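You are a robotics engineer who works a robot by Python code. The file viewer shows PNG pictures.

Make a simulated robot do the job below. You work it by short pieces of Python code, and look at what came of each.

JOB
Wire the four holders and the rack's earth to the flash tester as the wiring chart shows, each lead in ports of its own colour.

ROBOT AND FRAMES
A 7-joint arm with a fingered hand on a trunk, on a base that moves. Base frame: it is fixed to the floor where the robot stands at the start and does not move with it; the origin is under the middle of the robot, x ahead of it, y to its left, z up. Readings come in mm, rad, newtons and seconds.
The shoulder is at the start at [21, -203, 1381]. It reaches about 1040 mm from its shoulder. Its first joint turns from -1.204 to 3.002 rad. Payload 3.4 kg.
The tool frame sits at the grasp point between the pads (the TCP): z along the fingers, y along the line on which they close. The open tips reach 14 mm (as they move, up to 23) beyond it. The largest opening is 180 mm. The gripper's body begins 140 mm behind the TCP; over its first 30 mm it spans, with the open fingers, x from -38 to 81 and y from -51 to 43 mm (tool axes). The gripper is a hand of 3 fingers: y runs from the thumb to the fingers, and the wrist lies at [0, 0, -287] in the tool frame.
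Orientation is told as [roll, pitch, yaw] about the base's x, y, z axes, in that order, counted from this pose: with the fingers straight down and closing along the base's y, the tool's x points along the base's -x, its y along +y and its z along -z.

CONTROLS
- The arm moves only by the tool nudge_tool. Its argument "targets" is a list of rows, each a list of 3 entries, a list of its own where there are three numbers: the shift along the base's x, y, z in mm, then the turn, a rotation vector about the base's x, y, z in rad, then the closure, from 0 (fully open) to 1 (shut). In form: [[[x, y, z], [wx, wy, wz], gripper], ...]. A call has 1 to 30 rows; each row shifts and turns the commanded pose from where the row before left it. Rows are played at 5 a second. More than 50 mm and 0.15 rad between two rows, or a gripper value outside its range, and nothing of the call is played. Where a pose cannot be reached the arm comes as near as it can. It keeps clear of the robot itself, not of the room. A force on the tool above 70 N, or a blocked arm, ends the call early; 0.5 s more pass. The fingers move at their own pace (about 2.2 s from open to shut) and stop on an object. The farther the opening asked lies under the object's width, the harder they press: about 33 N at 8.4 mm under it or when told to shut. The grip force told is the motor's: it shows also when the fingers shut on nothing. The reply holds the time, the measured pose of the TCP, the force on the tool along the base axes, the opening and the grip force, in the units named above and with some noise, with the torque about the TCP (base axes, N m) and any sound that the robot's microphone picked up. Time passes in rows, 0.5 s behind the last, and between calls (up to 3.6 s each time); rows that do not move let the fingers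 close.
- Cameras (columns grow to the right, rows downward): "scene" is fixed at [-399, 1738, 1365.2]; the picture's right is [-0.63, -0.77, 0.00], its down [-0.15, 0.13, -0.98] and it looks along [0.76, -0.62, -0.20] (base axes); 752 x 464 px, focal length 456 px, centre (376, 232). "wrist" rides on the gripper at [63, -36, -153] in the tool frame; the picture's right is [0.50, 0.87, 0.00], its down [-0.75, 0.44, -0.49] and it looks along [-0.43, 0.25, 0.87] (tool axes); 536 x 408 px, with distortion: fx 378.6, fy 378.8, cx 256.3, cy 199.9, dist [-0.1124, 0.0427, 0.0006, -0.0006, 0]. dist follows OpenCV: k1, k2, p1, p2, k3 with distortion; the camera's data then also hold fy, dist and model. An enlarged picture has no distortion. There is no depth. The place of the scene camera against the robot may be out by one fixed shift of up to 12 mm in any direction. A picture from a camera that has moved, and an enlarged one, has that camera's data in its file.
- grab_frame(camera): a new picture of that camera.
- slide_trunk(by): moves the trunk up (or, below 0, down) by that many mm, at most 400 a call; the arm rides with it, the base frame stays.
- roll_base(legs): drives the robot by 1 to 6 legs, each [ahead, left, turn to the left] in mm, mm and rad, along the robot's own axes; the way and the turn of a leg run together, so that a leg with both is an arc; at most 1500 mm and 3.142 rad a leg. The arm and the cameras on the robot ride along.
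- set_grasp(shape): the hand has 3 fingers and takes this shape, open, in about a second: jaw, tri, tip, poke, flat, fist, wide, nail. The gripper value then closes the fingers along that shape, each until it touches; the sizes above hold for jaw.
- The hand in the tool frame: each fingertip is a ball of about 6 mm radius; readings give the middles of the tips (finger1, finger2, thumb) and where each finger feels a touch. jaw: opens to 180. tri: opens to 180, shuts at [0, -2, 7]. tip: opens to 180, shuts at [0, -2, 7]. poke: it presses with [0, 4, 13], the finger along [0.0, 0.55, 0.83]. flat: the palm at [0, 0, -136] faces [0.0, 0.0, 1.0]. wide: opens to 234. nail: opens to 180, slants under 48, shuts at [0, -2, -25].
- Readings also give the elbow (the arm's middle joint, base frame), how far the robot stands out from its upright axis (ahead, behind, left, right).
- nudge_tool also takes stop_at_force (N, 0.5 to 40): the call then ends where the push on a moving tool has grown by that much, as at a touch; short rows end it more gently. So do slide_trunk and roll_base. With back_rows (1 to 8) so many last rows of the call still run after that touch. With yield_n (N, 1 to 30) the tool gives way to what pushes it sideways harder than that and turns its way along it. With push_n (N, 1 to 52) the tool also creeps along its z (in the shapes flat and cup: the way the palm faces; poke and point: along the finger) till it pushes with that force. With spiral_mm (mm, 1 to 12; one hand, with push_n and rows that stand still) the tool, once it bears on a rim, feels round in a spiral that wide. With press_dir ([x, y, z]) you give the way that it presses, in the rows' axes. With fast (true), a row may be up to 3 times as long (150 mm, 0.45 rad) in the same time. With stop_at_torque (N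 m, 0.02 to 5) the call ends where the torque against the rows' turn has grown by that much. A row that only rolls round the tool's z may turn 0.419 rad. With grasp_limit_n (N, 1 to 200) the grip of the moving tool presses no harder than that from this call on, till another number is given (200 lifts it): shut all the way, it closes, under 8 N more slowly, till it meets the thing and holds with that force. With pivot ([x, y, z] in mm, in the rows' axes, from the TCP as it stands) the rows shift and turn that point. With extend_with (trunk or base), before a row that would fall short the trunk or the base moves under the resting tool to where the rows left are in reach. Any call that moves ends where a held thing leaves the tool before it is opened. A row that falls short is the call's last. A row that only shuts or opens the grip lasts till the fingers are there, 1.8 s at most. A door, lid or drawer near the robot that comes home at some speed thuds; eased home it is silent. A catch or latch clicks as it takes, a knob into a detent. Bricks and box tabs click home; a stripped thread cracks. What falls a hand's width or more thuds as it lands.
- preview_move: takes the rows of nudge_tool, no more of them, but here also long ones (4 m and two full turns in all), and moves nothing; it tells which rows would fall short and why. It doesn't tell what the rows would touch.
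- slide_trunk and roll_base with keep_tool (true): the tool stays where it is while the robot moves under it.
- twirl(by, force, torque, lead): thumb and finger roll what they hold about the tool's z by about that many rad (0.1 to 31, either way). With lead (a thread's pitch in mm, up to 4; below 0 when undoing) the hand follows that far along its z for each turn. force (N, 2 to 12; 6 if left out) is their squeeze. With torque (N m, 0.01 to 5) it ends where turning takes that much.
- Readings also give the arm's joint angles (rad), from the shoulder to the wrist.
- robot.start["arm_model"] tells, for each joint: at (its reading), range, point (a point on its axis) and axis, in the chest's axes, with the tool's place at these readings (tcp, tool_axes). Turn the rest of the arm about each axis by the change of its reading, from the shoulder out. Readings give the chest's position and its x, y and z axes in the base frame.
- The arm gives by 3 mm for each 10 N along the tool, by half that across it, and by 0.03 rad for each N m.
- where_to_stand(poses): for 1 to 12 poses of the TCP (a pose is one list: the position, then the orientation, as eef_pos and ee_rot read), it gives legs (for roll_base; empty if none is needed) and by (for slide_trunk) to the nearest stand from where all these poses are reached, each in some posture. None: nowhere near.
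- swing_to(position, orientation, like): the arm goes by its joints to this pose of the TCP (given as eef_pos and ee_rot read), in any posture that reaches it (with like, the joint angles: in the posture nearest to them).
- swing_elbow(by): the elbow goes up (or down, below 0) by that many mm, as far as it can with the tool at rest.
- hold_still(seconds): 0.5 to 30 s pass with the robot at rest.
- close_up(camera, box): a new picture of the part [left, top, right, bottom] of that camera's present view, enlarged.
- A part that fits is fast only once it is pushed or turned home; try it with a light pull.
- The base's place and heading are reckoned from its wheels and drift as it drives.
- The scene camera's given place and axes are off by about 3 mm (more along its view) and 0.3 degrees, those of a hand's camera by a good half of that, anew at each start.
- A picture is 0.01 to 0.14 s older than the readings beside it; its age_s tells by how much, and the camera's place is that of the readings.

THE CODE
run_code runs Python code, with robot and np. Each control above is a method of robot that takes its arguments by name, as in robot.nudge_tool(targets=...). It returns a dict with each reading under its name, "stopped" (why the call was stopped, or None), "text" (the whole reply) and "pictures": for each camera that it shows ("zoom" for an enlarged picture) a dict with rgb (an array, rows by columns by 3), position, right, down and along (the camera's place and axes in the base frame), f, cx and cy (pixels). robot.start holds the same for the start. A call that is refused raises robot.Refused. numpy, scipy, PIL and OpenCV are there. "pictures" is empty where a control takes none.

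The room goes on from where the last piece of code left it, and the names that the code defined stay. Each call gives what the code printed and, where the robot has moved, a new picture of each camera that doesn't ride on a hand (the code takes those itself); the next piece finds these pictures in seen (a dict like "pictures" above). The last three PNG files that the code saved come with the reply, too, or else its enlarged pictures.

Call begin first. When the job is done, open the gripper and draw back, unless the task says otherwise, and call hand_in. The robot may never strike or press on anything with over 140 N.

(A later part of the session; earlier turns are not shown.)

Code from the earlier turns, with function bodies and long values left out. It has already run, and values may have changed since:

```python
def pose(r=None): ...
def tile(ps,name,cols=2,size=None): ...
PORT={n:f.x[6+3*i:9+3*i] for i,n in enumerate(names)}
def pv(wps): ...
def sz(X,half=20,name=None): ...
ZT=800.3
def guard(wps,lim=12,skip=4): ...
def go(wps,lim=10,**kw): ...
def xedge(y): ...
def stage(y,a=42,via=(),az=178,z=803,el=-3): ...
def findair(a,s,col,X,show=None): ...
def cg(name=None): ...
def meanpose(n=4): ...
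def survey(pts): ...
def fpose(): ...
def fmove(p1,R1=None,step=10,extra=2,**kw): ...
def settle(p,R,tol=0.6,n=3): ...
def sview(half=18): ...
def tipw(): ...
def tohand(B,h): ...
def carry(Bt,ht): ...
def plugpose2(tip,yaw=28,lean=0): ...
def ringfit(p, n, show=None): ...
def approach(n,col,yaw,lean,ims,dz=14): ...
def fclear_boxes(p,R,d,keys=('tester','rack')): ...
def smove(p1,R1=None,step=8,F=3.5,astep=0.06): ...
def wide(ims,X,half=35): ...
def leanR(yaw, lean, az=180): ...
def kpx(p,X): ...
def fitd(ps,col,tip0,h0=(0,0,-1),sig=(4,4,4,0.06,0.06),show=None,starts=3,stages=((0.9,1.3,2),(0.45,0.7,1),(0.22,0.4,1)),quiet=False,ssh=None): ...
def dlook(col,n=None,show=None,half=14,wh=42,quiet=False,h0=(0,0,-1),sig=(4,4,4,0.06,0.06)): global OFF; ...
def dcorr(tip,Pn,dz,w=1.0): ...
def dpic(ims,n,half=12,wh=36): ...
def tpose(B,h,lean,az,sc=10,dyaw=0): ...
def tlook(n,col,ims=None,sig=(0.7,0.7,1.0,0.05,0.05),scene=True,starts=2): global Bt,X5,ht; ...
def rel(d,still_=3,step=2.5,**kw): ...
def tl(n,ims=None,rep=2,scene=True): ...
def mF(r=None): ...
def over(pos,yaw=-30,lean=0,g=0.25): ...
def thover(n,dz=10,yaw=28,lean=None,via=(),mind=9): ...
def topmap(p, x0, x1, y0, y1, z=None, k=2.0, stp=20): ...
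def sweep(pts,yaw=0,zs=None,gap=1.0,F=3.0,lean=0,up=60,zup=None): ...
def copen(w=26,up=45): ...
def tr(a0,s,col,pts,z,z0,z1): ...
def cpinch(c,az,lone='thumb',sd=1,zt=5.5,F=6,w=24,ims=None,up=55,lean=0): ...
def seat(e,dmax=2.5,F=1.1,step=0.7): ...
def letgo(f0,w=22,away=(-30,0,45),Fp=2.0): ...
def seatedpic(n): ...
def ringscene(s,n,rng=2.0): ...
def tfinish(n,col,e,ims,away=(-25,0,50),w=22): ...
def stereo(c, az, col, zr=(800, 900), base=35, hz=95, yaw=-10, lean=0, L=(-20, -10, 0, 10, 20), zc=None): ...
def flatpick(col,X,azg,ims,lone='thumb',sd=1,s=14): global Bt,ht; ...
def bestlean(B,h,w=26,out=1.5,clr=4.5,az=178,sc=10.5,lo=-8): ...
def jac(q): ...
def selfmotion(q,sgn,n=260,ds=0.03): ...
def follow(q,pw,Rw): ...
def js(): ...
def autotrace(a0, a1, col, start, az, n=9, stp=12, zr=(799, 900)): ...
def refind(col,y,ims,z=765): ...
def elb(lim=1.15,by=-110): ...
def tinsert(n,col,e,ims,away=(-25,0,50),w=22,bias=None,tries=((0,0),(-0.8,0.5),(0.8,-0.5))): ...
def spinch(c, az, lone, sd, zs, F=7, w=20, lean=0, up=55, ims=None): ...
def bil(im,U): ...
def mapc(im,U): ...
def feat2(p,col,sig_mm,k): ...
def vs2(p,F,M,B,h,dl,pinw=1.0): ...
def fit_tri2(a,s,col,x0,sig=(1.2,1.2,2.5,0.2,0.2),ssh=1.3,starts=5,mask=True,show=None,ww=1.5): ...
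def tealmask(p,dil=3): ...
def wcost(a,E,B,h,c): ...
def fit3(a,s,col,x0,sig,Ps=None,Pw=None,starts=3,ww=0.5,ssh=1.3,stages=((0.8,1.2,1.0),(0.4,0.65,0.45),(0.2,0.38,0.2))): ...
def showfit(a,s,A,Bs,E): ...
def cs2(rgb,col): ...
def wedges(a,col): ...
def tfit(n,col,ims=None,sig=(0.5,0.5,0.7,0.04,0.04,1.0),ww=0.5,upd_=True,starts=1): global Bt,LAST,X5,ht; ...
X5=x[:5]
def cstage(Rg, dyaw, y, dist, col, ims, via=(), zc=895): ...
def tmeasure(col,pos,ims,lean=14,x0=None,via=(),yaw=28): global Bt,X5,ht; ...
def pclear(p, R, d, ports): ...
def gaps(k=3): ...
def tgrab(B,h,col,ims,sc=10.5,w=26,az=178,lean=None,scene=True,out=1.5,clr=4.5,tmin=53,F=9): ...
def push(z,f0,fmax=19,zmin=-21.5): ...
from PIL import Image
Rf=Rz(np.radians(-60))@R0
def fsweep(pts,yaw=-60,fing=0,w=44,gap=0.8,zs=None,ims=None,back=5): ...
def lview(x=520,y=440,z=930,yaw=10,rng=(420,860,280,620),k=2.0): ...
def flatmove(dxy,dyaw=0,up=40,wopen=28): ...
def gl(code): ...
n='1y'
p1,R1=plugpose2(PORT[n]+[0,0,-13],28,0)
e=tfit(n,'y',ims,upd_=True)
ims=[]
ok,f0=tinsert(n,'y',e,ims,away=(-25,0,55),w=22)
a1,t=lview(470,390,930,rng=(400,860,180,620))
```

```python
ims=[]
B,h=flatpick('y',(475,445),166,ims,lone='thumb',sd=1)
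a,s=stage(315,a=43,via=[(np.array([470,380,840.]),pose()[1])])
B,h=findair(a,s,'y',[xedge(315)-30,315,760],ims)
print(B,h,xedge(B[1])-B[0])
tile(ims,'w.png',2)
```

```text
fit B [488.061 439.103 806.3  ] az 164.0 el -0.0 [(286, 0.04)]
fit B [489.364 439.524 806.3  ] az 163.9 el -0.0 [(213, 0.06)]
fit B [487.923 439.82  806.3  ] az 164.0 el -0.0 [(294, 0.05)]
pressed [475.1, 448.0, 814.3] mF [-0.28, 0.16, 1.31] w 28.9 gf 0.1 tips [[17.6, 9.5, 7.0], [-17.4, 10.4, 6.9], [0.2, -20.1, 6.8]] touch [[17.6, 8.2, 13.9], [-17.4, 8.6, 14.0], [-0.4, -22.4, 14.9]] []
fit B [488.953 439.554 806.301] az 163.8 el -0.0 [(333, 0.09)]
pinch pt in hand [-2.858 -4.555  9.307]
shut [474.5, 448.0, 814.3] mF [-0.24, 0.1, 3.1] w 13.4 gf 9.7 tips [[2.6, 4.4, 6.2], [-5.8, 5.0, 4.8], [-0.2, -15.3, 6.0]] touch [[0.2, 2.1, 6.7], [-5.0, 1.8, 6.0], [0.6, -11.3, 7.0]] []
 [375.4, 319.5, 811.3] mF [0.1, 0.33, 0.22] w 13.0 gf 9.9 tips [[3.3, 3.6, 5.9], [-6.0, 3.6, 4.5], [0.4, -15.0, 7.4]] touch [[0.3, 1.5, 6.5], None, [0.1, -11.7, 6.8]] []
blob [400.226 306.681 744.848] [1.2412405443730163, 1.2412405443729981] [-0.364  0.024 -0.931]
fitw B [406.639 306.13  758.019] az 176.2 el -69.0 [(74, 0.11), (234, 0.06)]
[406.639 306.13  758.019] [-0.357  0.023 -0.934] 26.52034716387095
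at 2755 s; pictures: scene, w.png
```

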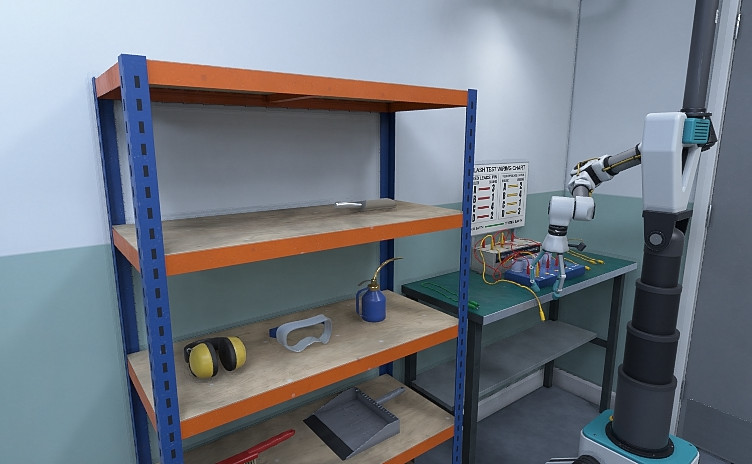

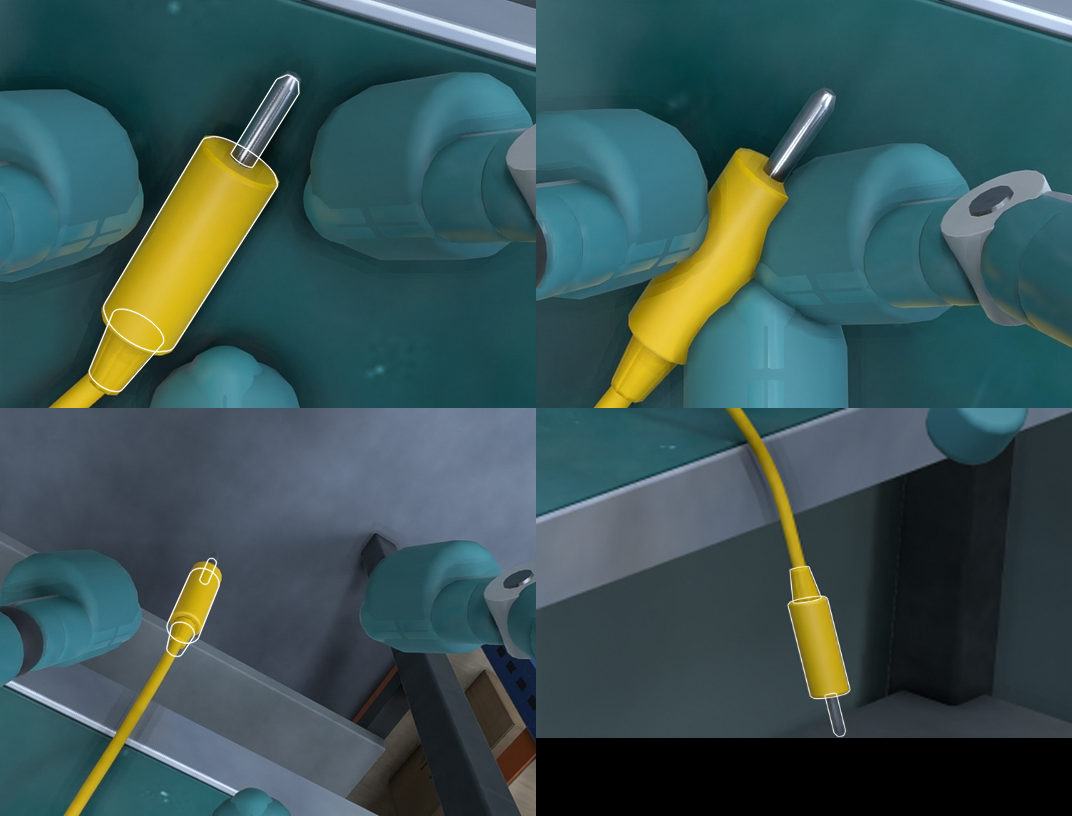

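```python
ims=[]; n='Cy'
lean=tgrab(B,h,'y',None)
print(gaps(),pose()[0])
tmeasure('y',(508,20,935),ims,lean=10,via=[(470,300,960),(560,240,1030),(560,110,1030),(525,30,985)])
print(X5,gaps())
tile(ims[:1],'w.png',1); tile([cg()['rgb'],sz([590,130,890],55)['rgb']],'t.png',2)
```

```text
lean 5 t 64 clear 5.4
grip pt off [-0.2 -2.9  1.3] h [-0.36  0.03 -0.93]
  gaps [18.8 16.4 17.5] w 8.6
[19.2 16.4 17.1] [390.8 307.7 786.3]
fit3 c [-1.5  2.7] s 9.8 h [0.215 0.195 0.957] tip [ 5.7  9.2 38.3] sh [0.2 0.2] in 61/133 [-80, -80, -80]
[-1.473  2.695  9.755  0.225  0.204] [19.3 15.8 18. ]
at 2798 s; pictures: scene, w.png, t.png
```

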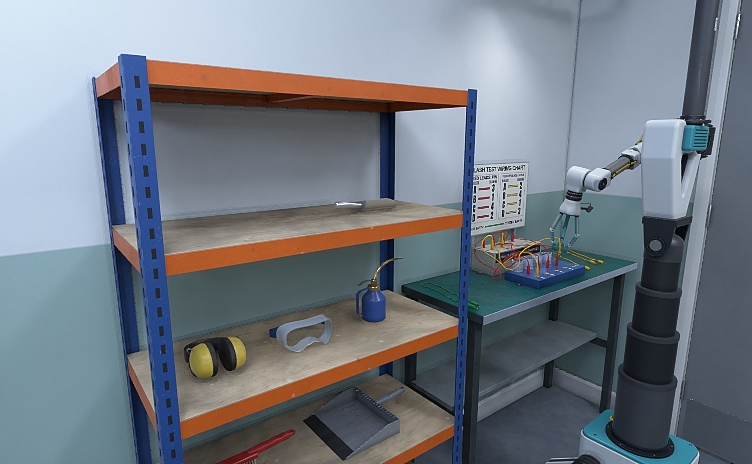

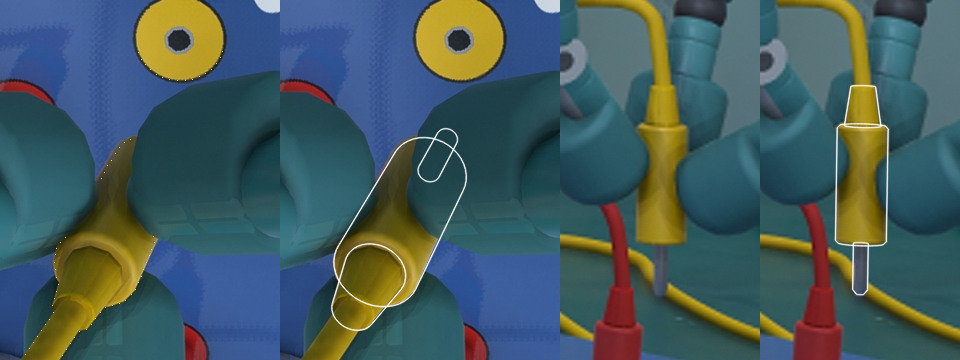

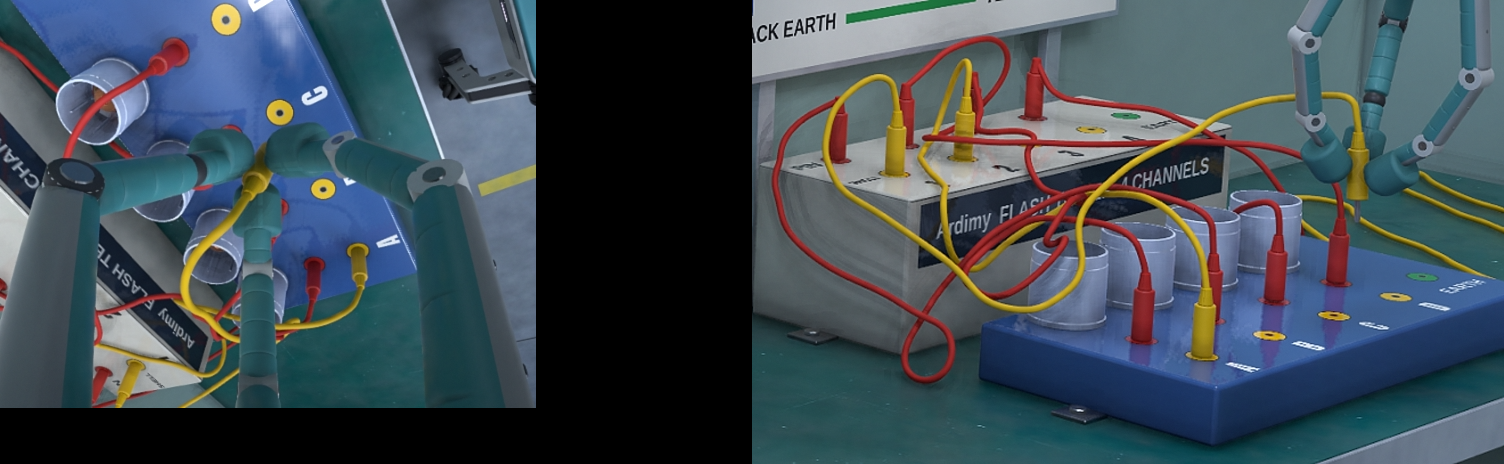

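```python
ims=[]
p1,R1=plugpose2(PORT[n]+[0,0,-13],28,0); print(pclear(p1,R1,11,['Cr','Br','Dr']),pclear(p1,R1,17,['Cr','Br','Dr']))
thover(n,dz=12,yaw=28)
e=tfit(n,'y',ims,upd_=True); print(gaps())
tile(ims,'w.png',1)
```

```text
{'Cr': 21.6, 'Br': 36.1, 'Dr': 42.6} {'Cr': 20.2, 'Br': 30.3, 'Dr': 37.3}
lean 0 (134.26464588488457, 'holders', array([509.,  26., 889.])) {'tester': 155.5, 'rack': 6.6, 'holders': 56.3}
fit3 c [-1.1  2.7] s 10.0 h [0.208 0.192 0.959] tip [ 5.8  9.  38.2] sh [-1.1 -0. ] in 56/162 [-77]
  err [ 0.82 -0.65 12.47] (prior [ 1.26 -0.18 11.33] ) h [ 0.005  0.005 -1.   ] ring 38 0.98 [-1.6  0. ]
[17.6 15.2 16.8]
at 2803 s; pictures: scene, w.png
```

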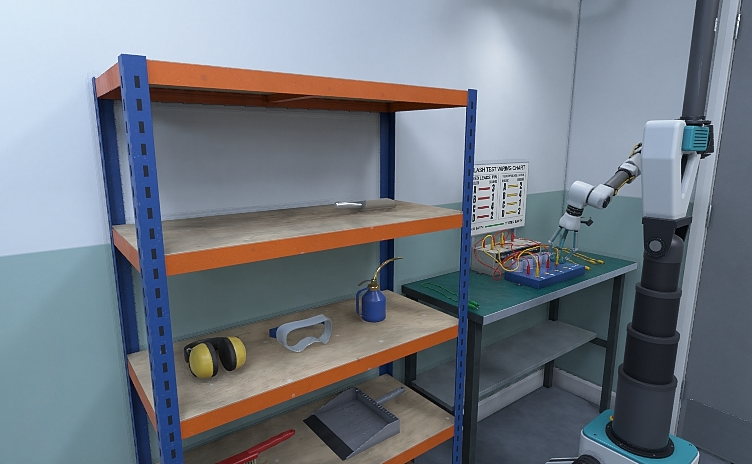

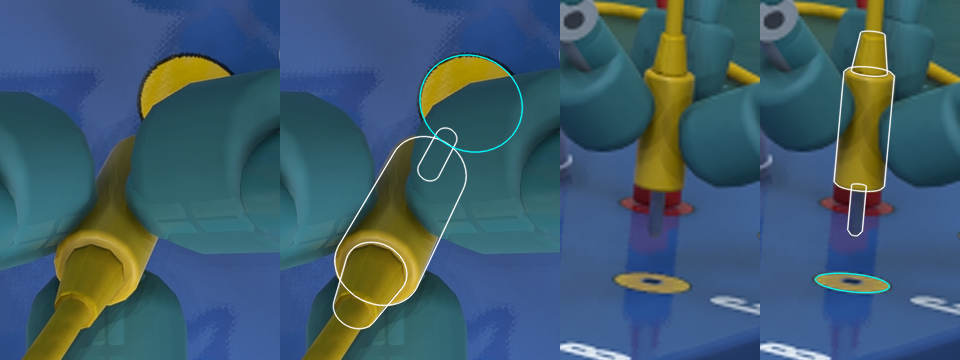

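```python
ims=[]
ok,f0=tinsert(n,'y',e,ims,away=(-15,0,60),w=22)
print(ok,f0,pose()[0])
tile(ims,'w.png',1)
tile([cg()['rgb'],sz([590,100,880],55)['rgb']],'t.png',2)
```

```text
fit3 c [-1.1  2.5] s 10.1 h [0.211 0.188 0.959] tip [ 5.8  8.7 38. ] sh [-1.3 -0. ] in 56/142 [-73]
  err [ 0.15 -1.03  2.6 ] (prior [ 0.64 -0.36  1.25] ) h [ 0.005  0.001 -1.   ] ring 26 0.94 [-1.6 -0.8]
  seat 1.0:0.0 0.3:0.6 -0.4:-0.0 -1.1:0.4 -1.8:0.5 -2.5:0.6 -3.2:1.1
fit3 c [-1.   2.5] s 10.4 h [0.212 0.199 0.957] tip [ 5.9  9.  37.7] sh [-1.4 -0. ] in 55/138 [-75]
  err [-0.26  0.72 -1.85] (prior [ 0.54  1.16 -3.58] ) h [-0.001  0.01  -1.   ] ring 29 0.93 [-1.3 -1.5]
  push -4:1.6 -5:2.9 -6:3.2 -7:4.2 -8:2.9 -9:4.4 -11:6.4 -12:7.5 -13:8.8 -15:11.0 -16:11.6 -17:9.3 side [-1.  -0.2] SNAP
  pull [3.4, 1.6, -0.7, -1.0, -3.9] HELD
True [ 0.06 -0.15 -0.27] [486.6  27.9 956.1]
at 2842 s; pictures: scene, w.png, t.png
```

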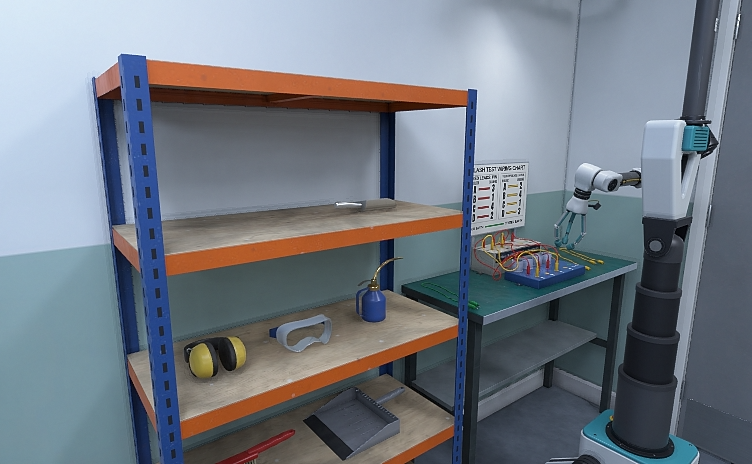

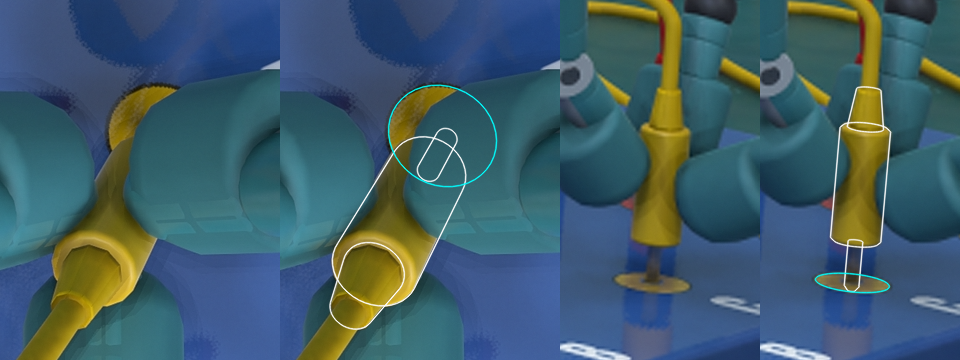

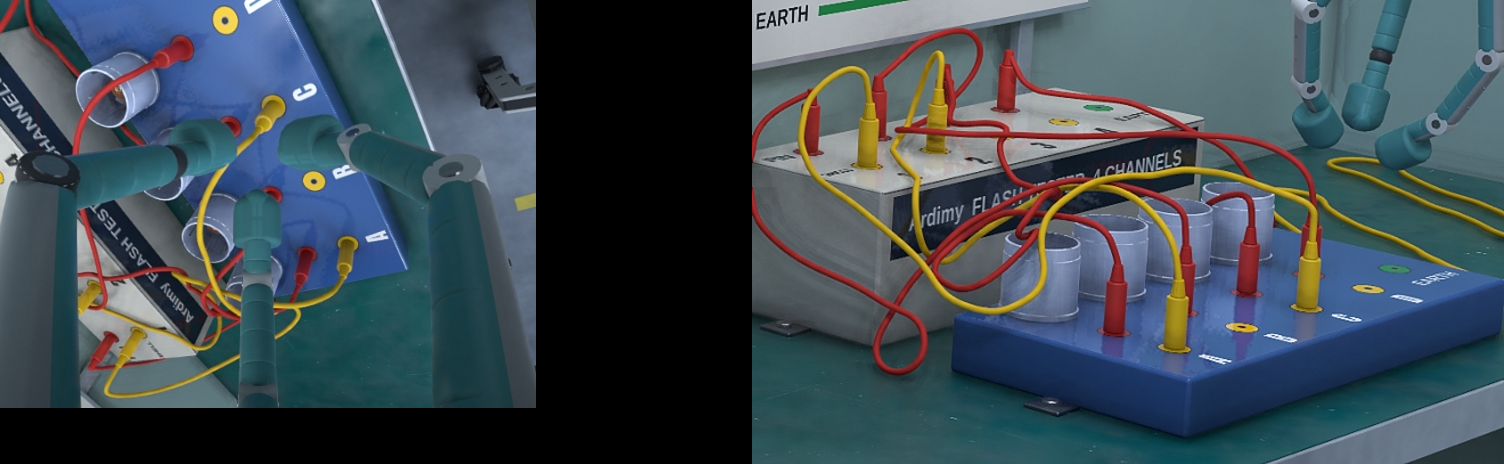

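```python
go([(np.array([480,60,1010.]),leanR(10,5)),(np.array([500,330,1000.]),leanR(-20,0))],step=35); js()
ims=[]
fsweep([(574,543),(562,515),(550,440)],ims=ims)
a1,t=lview(490,410,930,rng=(400,860,260,620)); tile([t],'t.png',1); js()
```

```text
[500.4, 328.7, 1001.4] elbow [448.2, -31.5, 1238.8] [1.203, 0.234, -1.452, 1.986, 1.251, -1.742, 0.482] None
down F [-0.07, 0.01, 0.13]
[489.4, 409.9, 930.8] elbow [461.6, 51.2, 1267.9] [1.29, 0.033, -1.738, 1.756, 1.257, -1.457, 0.019] None
at 2867 s; pictures: scene, t.png
```

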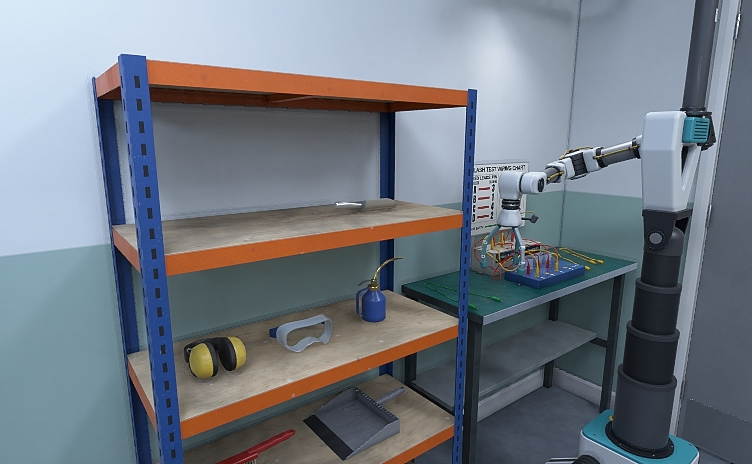

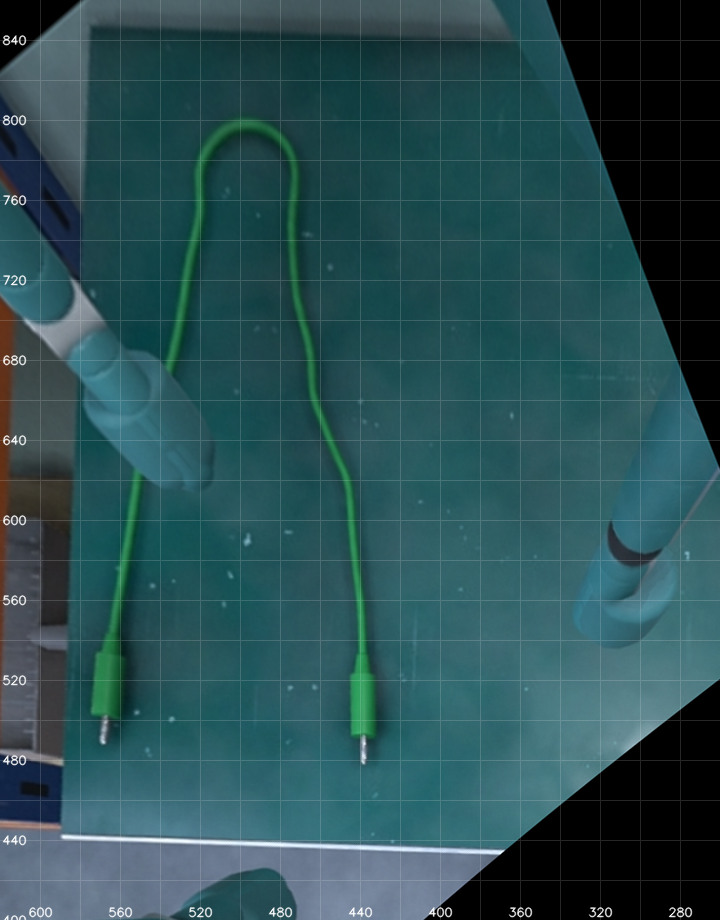

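```python
ims=[]
fsweep([(590,572),(580,545),(565,488)],w=104,ims=ims)
a1,t=lview(490,410,930,rng=(400,860,260,620)); tile(ims,'w.png',2); tile([t],'t.png',1); js()
```

```text
['out of reach, approached as far as the arm can: row 1 (row 1: joint 2 at its end (1 is at the shoulder); short by 8.0 mm and 0.0 rad)']
down F None
[488.9, 409.8, 929.7] elbow [466.1, 53.7, 1292.1] [1.353, 0.021, -1.801, 1.759, 1.3, -1.391, 0.044] None
at 2887 s; pictures: scene, w.png, t.png
```

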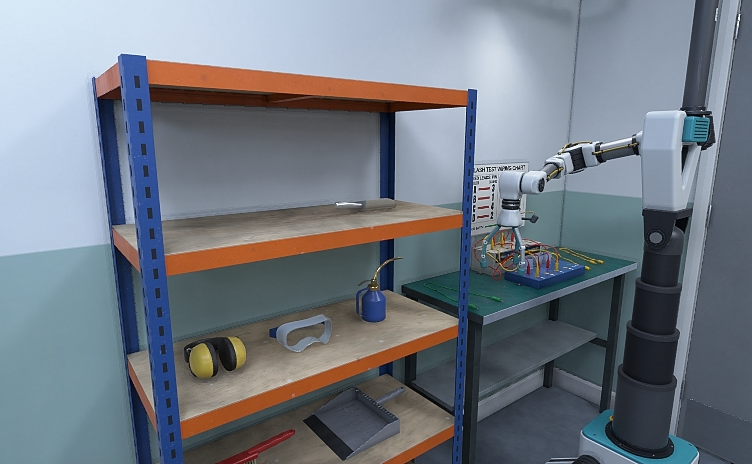

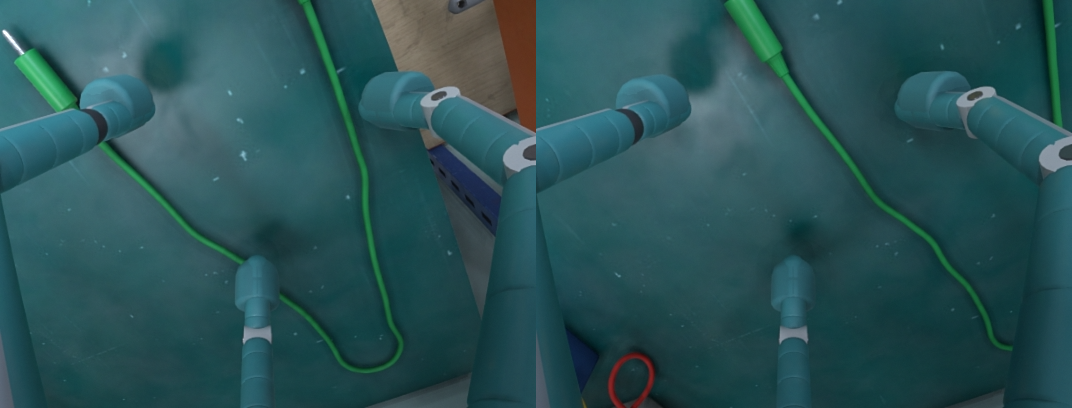

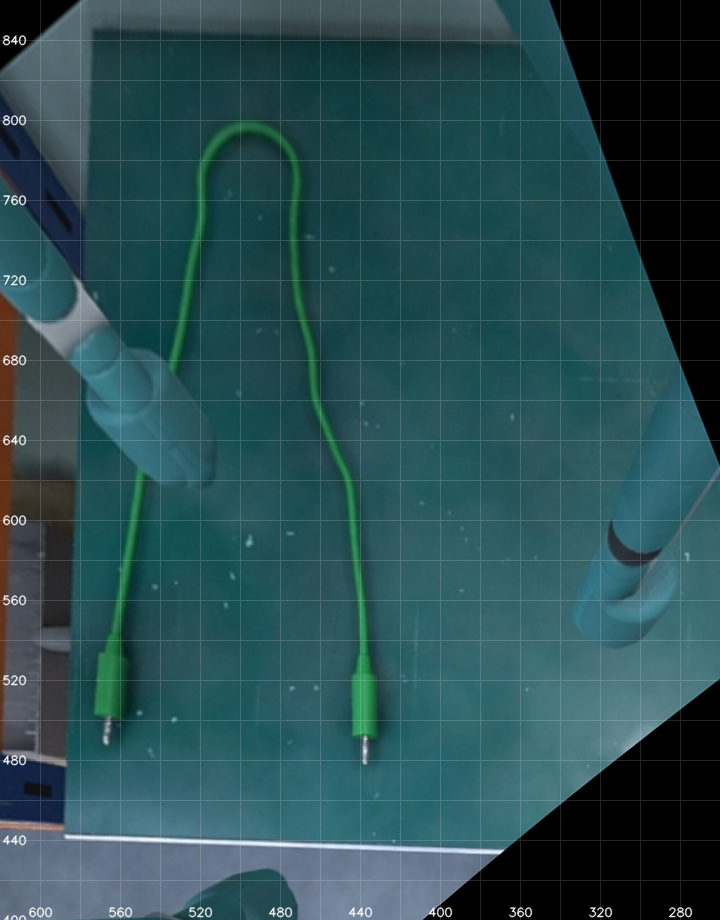

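```python
w_=140; off=w_/2+6
P=np.array([562,576-off,ZT+15.1]); print(pv([(P+[0,0,45],Rf),(P,Rf)]),guard([(P+[0,0,45],Rf),(P,Rf)]))
if 'short' not in pv([(P+[0,0,45],Rf),(P,Rf)]):
    ims=[]
    fsweep([(562,576),(556,545),(548,492)],w=w_,ims=ims)
    a1,t=lview(490,410,930,rng=(400,860,260,620)); tile(ims,'w.png',2); tile([t],'t.png',1); js()
```

```text
every row is in reach (44.930291432776016, 'shelf', array([562., 500., 815.]))
down F [0.28, -0.15, 0.0]
[491.2, 409.5, 929.5] elbow [465.5, 50.2, 1291.8] [1.36, 0.024, -1.798, 1.752, 1.321, -1.384, 0.033] None
at 2907 s; pictures: scene, w.png, t.png
```

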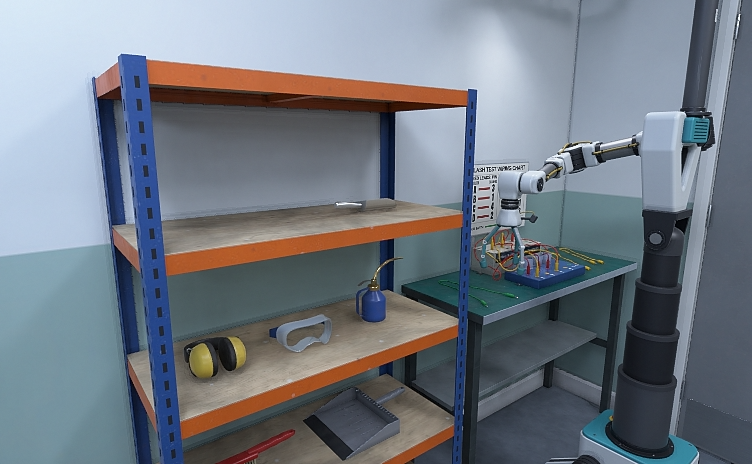

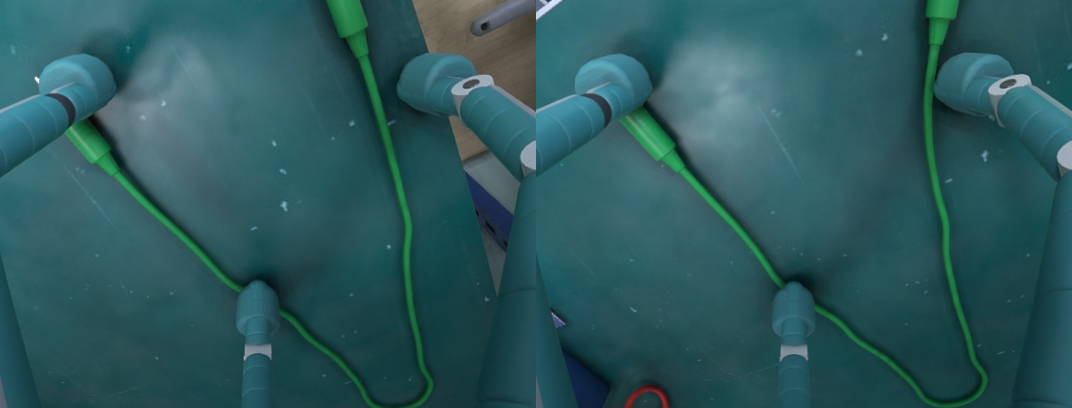

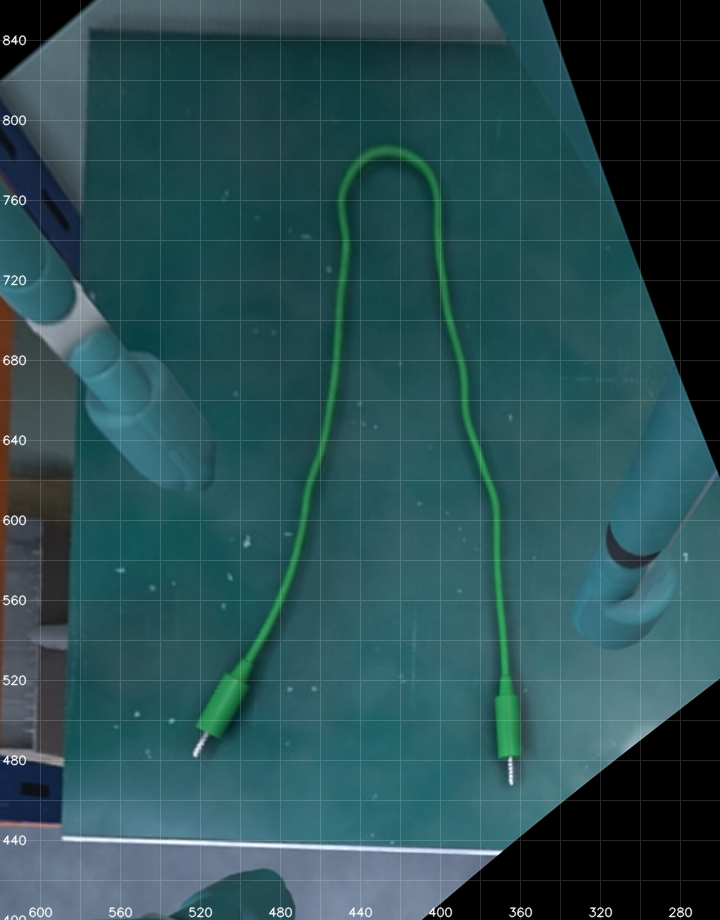

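```python
ims=[]
B,h=flatpick('g',(497,366),181,ims,lone='thumb',sd=1)
a,s=stage(305,a=43)
try:
    B,h=findair(a,s,'g',[xedge(305)-30,305,760],ims)
    print(B,h,xedge(B[1])-B[0])
except Exception as ex: print(ex); ims+=[a['rgb'],s['rgb']]
tile(ims,'w.png',2)
s2=sz([520,420,800],70); Image.fromarray(s2['rgb']).save('b.png')
```

```text
fit B [511.698 366.697 806.3  ] az -176.7 el 0.0 [(283, 0.07)]
fit B [510.299 367.078 806.3  ] az -176.6 el 0.0 [(210, 0.07)]
fit B [510.676 367.167 806.3  ] az -176.6 el -0.0 [(317, 0.08)]
pressed [495.9, 373.8, 813.9] mF [-0.06, -0.43, 2.2] w 28.8 gf 0.0 tips [[17.4, 10.0, 6.3], [-18.2, 10.4, 6.6], [0.6, -19.9, 6.8]] touch [[17.4, 9.5, 14.4], [-16.4, 10.4, 13.9], None] []
fit B [512.202 366.578 806.3  ] az -176.9 el -0.0 [(374, 0.1)]
pinch pt in hand [-1.596 -7.1    8.418]
shut [496.5, 372.7, 813.3] mF [-0.41, 0.15, 2.62] w 14.8 gf 10.1 tips [[5.1, 5.9, 4.8], [-4.5, 6.3, 5.1], [-0.2, -13.4, 6.9]] touch [[4.2, 2.1, 5.5], [-2.8, 3.6, 6.4], [0.6, -8.8, 6.6]] []
 [374.0, 313.4, 809.8] mF [0.05, 0.13, -0.16] w 14.5 gf 9.8 tips [[5.1, 5.9, 4.8], [-4.5, 6.3, 5.1], [-0.2, -13.4, 6.9]] touch [[4.2, 2.6, 5.9], [-2.5, 3.6, 5.9], [-0.1, -8.7, 8.0]] []
blob [396.646 311.088 746.397] [1.0313381292640154, 1.0313381292639225] [-0.364  0.009 -0.931]
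fitw B [402.626 311.223 759.877] az 181.2 el -69.8 [(71, 0.36), (232, 0.26)]
[402.626 311.223 759.877] [-0.345 -0.007 -0.938] 30.706299917951014
at 2931 s; pictures: scene, w.png, b.png
```

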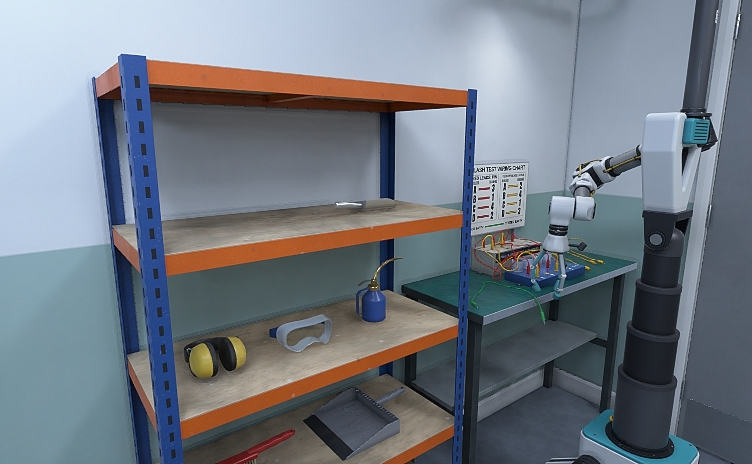

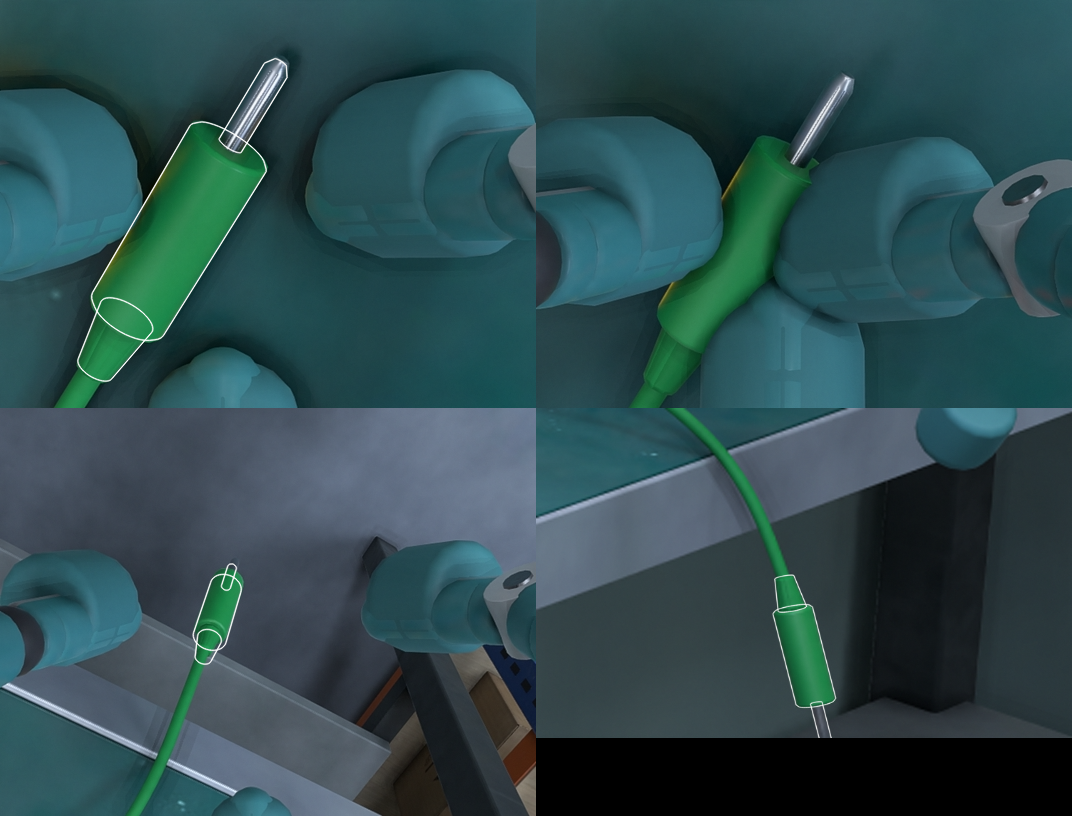

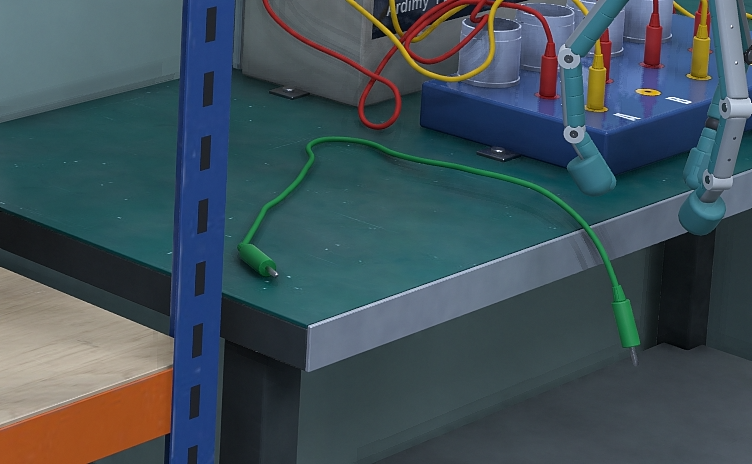

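```python
ims=[]; n='Eg'
lean=tgrab(B,h,'g',ims)
print(gaps(),pose()[0])
im0=ims; ims=[]
tmeasure('g',(516,-104,935),ims,lean=10,via=[(435,250,905),(432,100,910),(440,-60,925)])
print(X5,gaps()); js()
tile(im0+ims[:1],'w.png',2); tile([cg()['rgb'],sz([520,200,830],90)['rgb']],'t.png',2)
```

```text
lean 0 t 70 clear 4.7
grip pt off [ 1.5 -2.1 -1.8] h [-0.36  0.01 -0.93]
  gaps [15.4 17.7 17.1] w 11.2
[15.8 17.7 16.3] [390.3 311.2 786.5]
[439.9, -59.8, 924.6] elbow [140.6, -326.5, 1236.6] [0.204, 1.236, -0.773, 2.477, 0.771, -1.433, -0.955] None
[517.8, -105.0, 934.1] elbow [146.9, -255.1, 1126.2] [0.105, 0.857, -0.312, 2.241, 0.78, -1.745, -1.37] None
fit3 c [ 0.3 -0.6] s 10.6 h [0.199 0.061 0.978] tip [ 6.7  1.3 38.2] sh [-0.3  0.7] in 42/76 [-56, -56, -56]
[ 0.265 -0.627 10.567  0.204  0.062] [15.1 17.6 16.4]
[517.7, -105.1, 934.0] elbow [144.2, -253.3, 1123.6] [0.106, 0.855, -0.314, 2.241, 0.777, -1.749, -1.37] None
at 2980 s; pictures: scene, w.png, t.png
```

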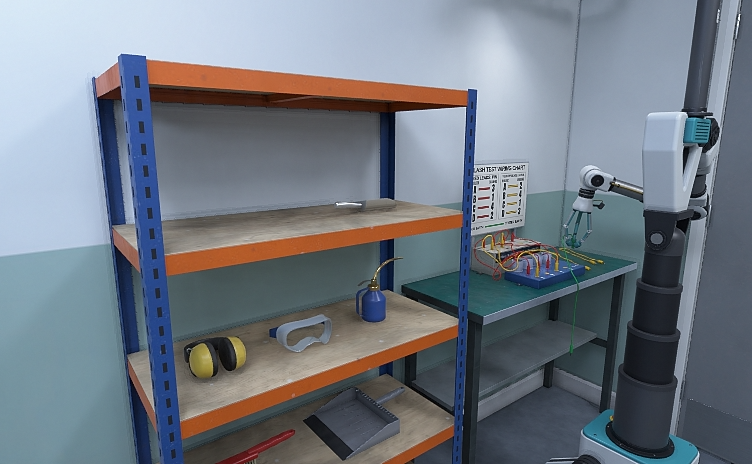

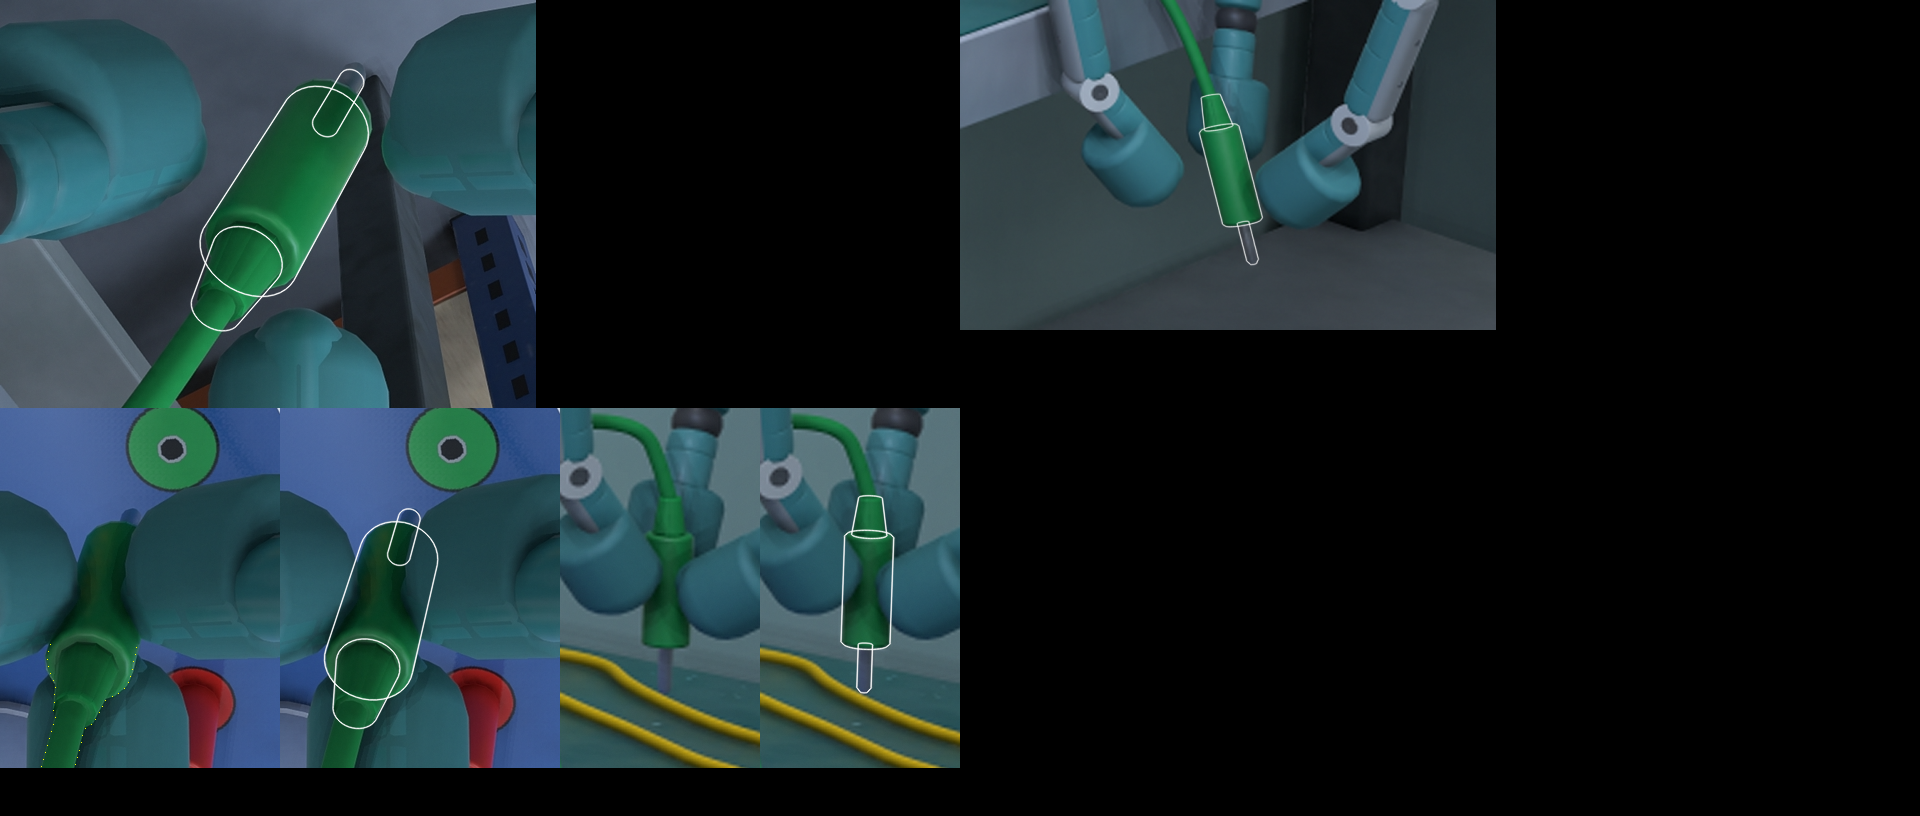

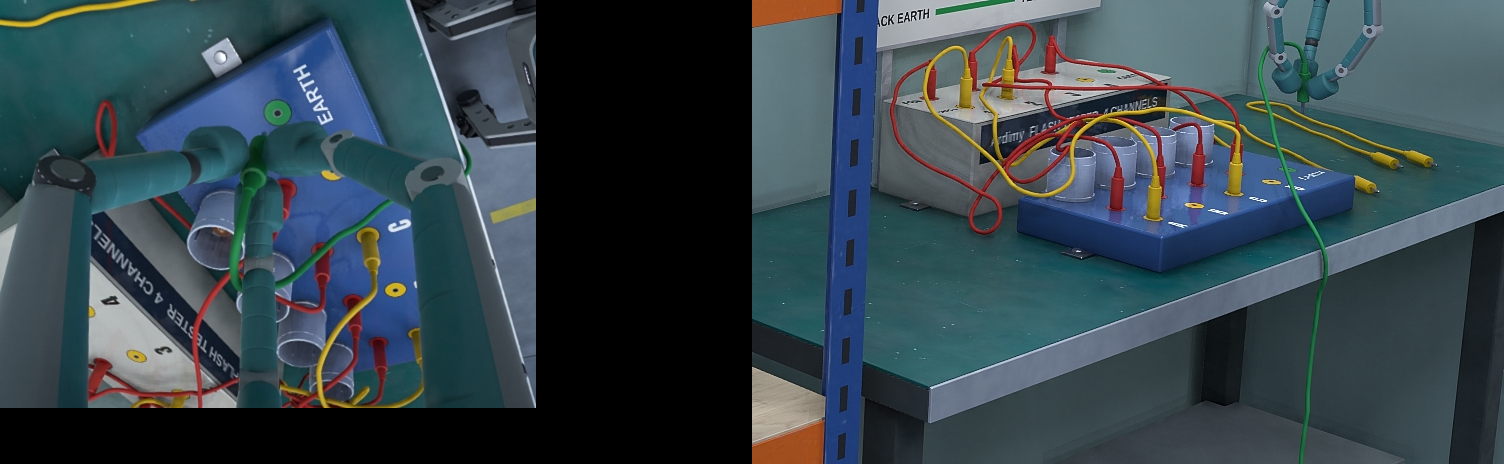

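```python
ims=[]
p1,R1=plugpose2(PORT[n]+[0,0,-13],28,0); print(pclear(p1,R1,11,['Dr']),pclear(p1,R1,17,['Dr']))
thover(n,dz=12,yaw=28)
e=tfit(n,'g',ims,upd_=True); print(gaps())
tile(ims,'w.png',1)
```

```text
{'Dr': 16.6} {'Dr': 11.2}
lean 0 (127.5711855557806, 'holders', array([520., -95., 888.])) {'tester': 139.0, 'rack': 6.5, 'holders': 39.5}
fit3 c [ 0.4 -0.6] s 10.4 h [0.187 0.049 0.981] tip [ 6.4  1.  38.5] sh [-0.1 -0. ] in 37/75 [-60]
  err [-0.23  1.58 12.25] (prior [-0.65  1.76 12.33] ) h [ 0.013 -0.004 -1.   ] ring 58 0.86 [ 0.6 -0.7]
[15.1 17.6 16.4]
at 2988 s; pictures: scene, w.png
```

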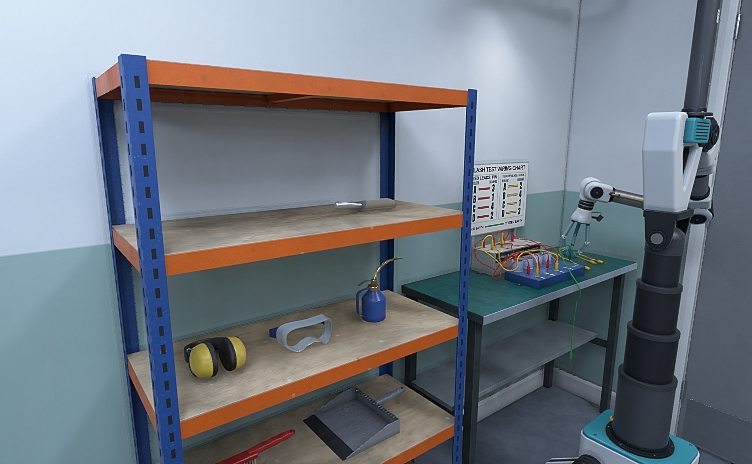

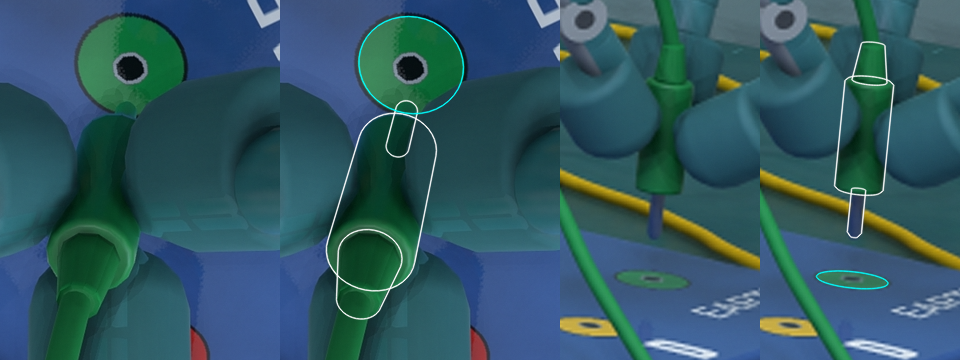

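```python
ims=[]
ok,f0=tinsert(n,'g',e,ims,away=(-10,-10,60),w=22)
print(ok,f0,pose()[0])
tile(ims,'w.png',1)
tile([cg()['rgb'],sz([500,-40,850],45)['rgb']],'t.png',2)
```

```text
fit3 c [ 0.4 -0.6] s 10.4 h [0.182 0.051 0.982] tip [ 6.3  1.1 38.5] sh [-0.5 -0. ] in 37/75 [-57]
  err [-0.02  0.62  3.35] (prior [0.08 0.67 2.87] ) h [ 0.016  0.001 -1.   ] ring 37 0.81 [-0.4  0. ]
  seat 1.3:-0.3 0.6:-0.1 -0.1:0.1 -0.8:-0.1 -1.5:0.0 -2.2:0.4 -2.9:1.4
fit3 c [ 0.4 -0.5] s 10.9 h [0.195 0.021 0.981] tip [ 6.7  0.2 38. ] sh [-1.4 -0. ] in 43/75 [-54]
  err [-0.15  0.32 -2.13] (prior [ 0.26  1.64 -3.8 ] ) h [ 0.018 -0.033 -0.999] ring 32 0.74 [-1.2 -1.2]
  push -4:2.4 -4:2.0 -5:3.3 -7:2.7 -8:3.6 -9:3.7 -10:4.9 -12:6.4 -13:7.6 -14:9.3 -16:10.2 -17:11.1 -18:12.3 -20:9.6 side [-1.2 -0.9] SNAP
  pull [4.0, 3.3, 2.1, 2.5, 0.2, -0.3, -1.3, -3.9] HELD
True [ 0.21 -0.12 -0.1 ] [ 500.2 -107.7  955.3]
at 3024 s; pictures: scene, w.png, t.png
```

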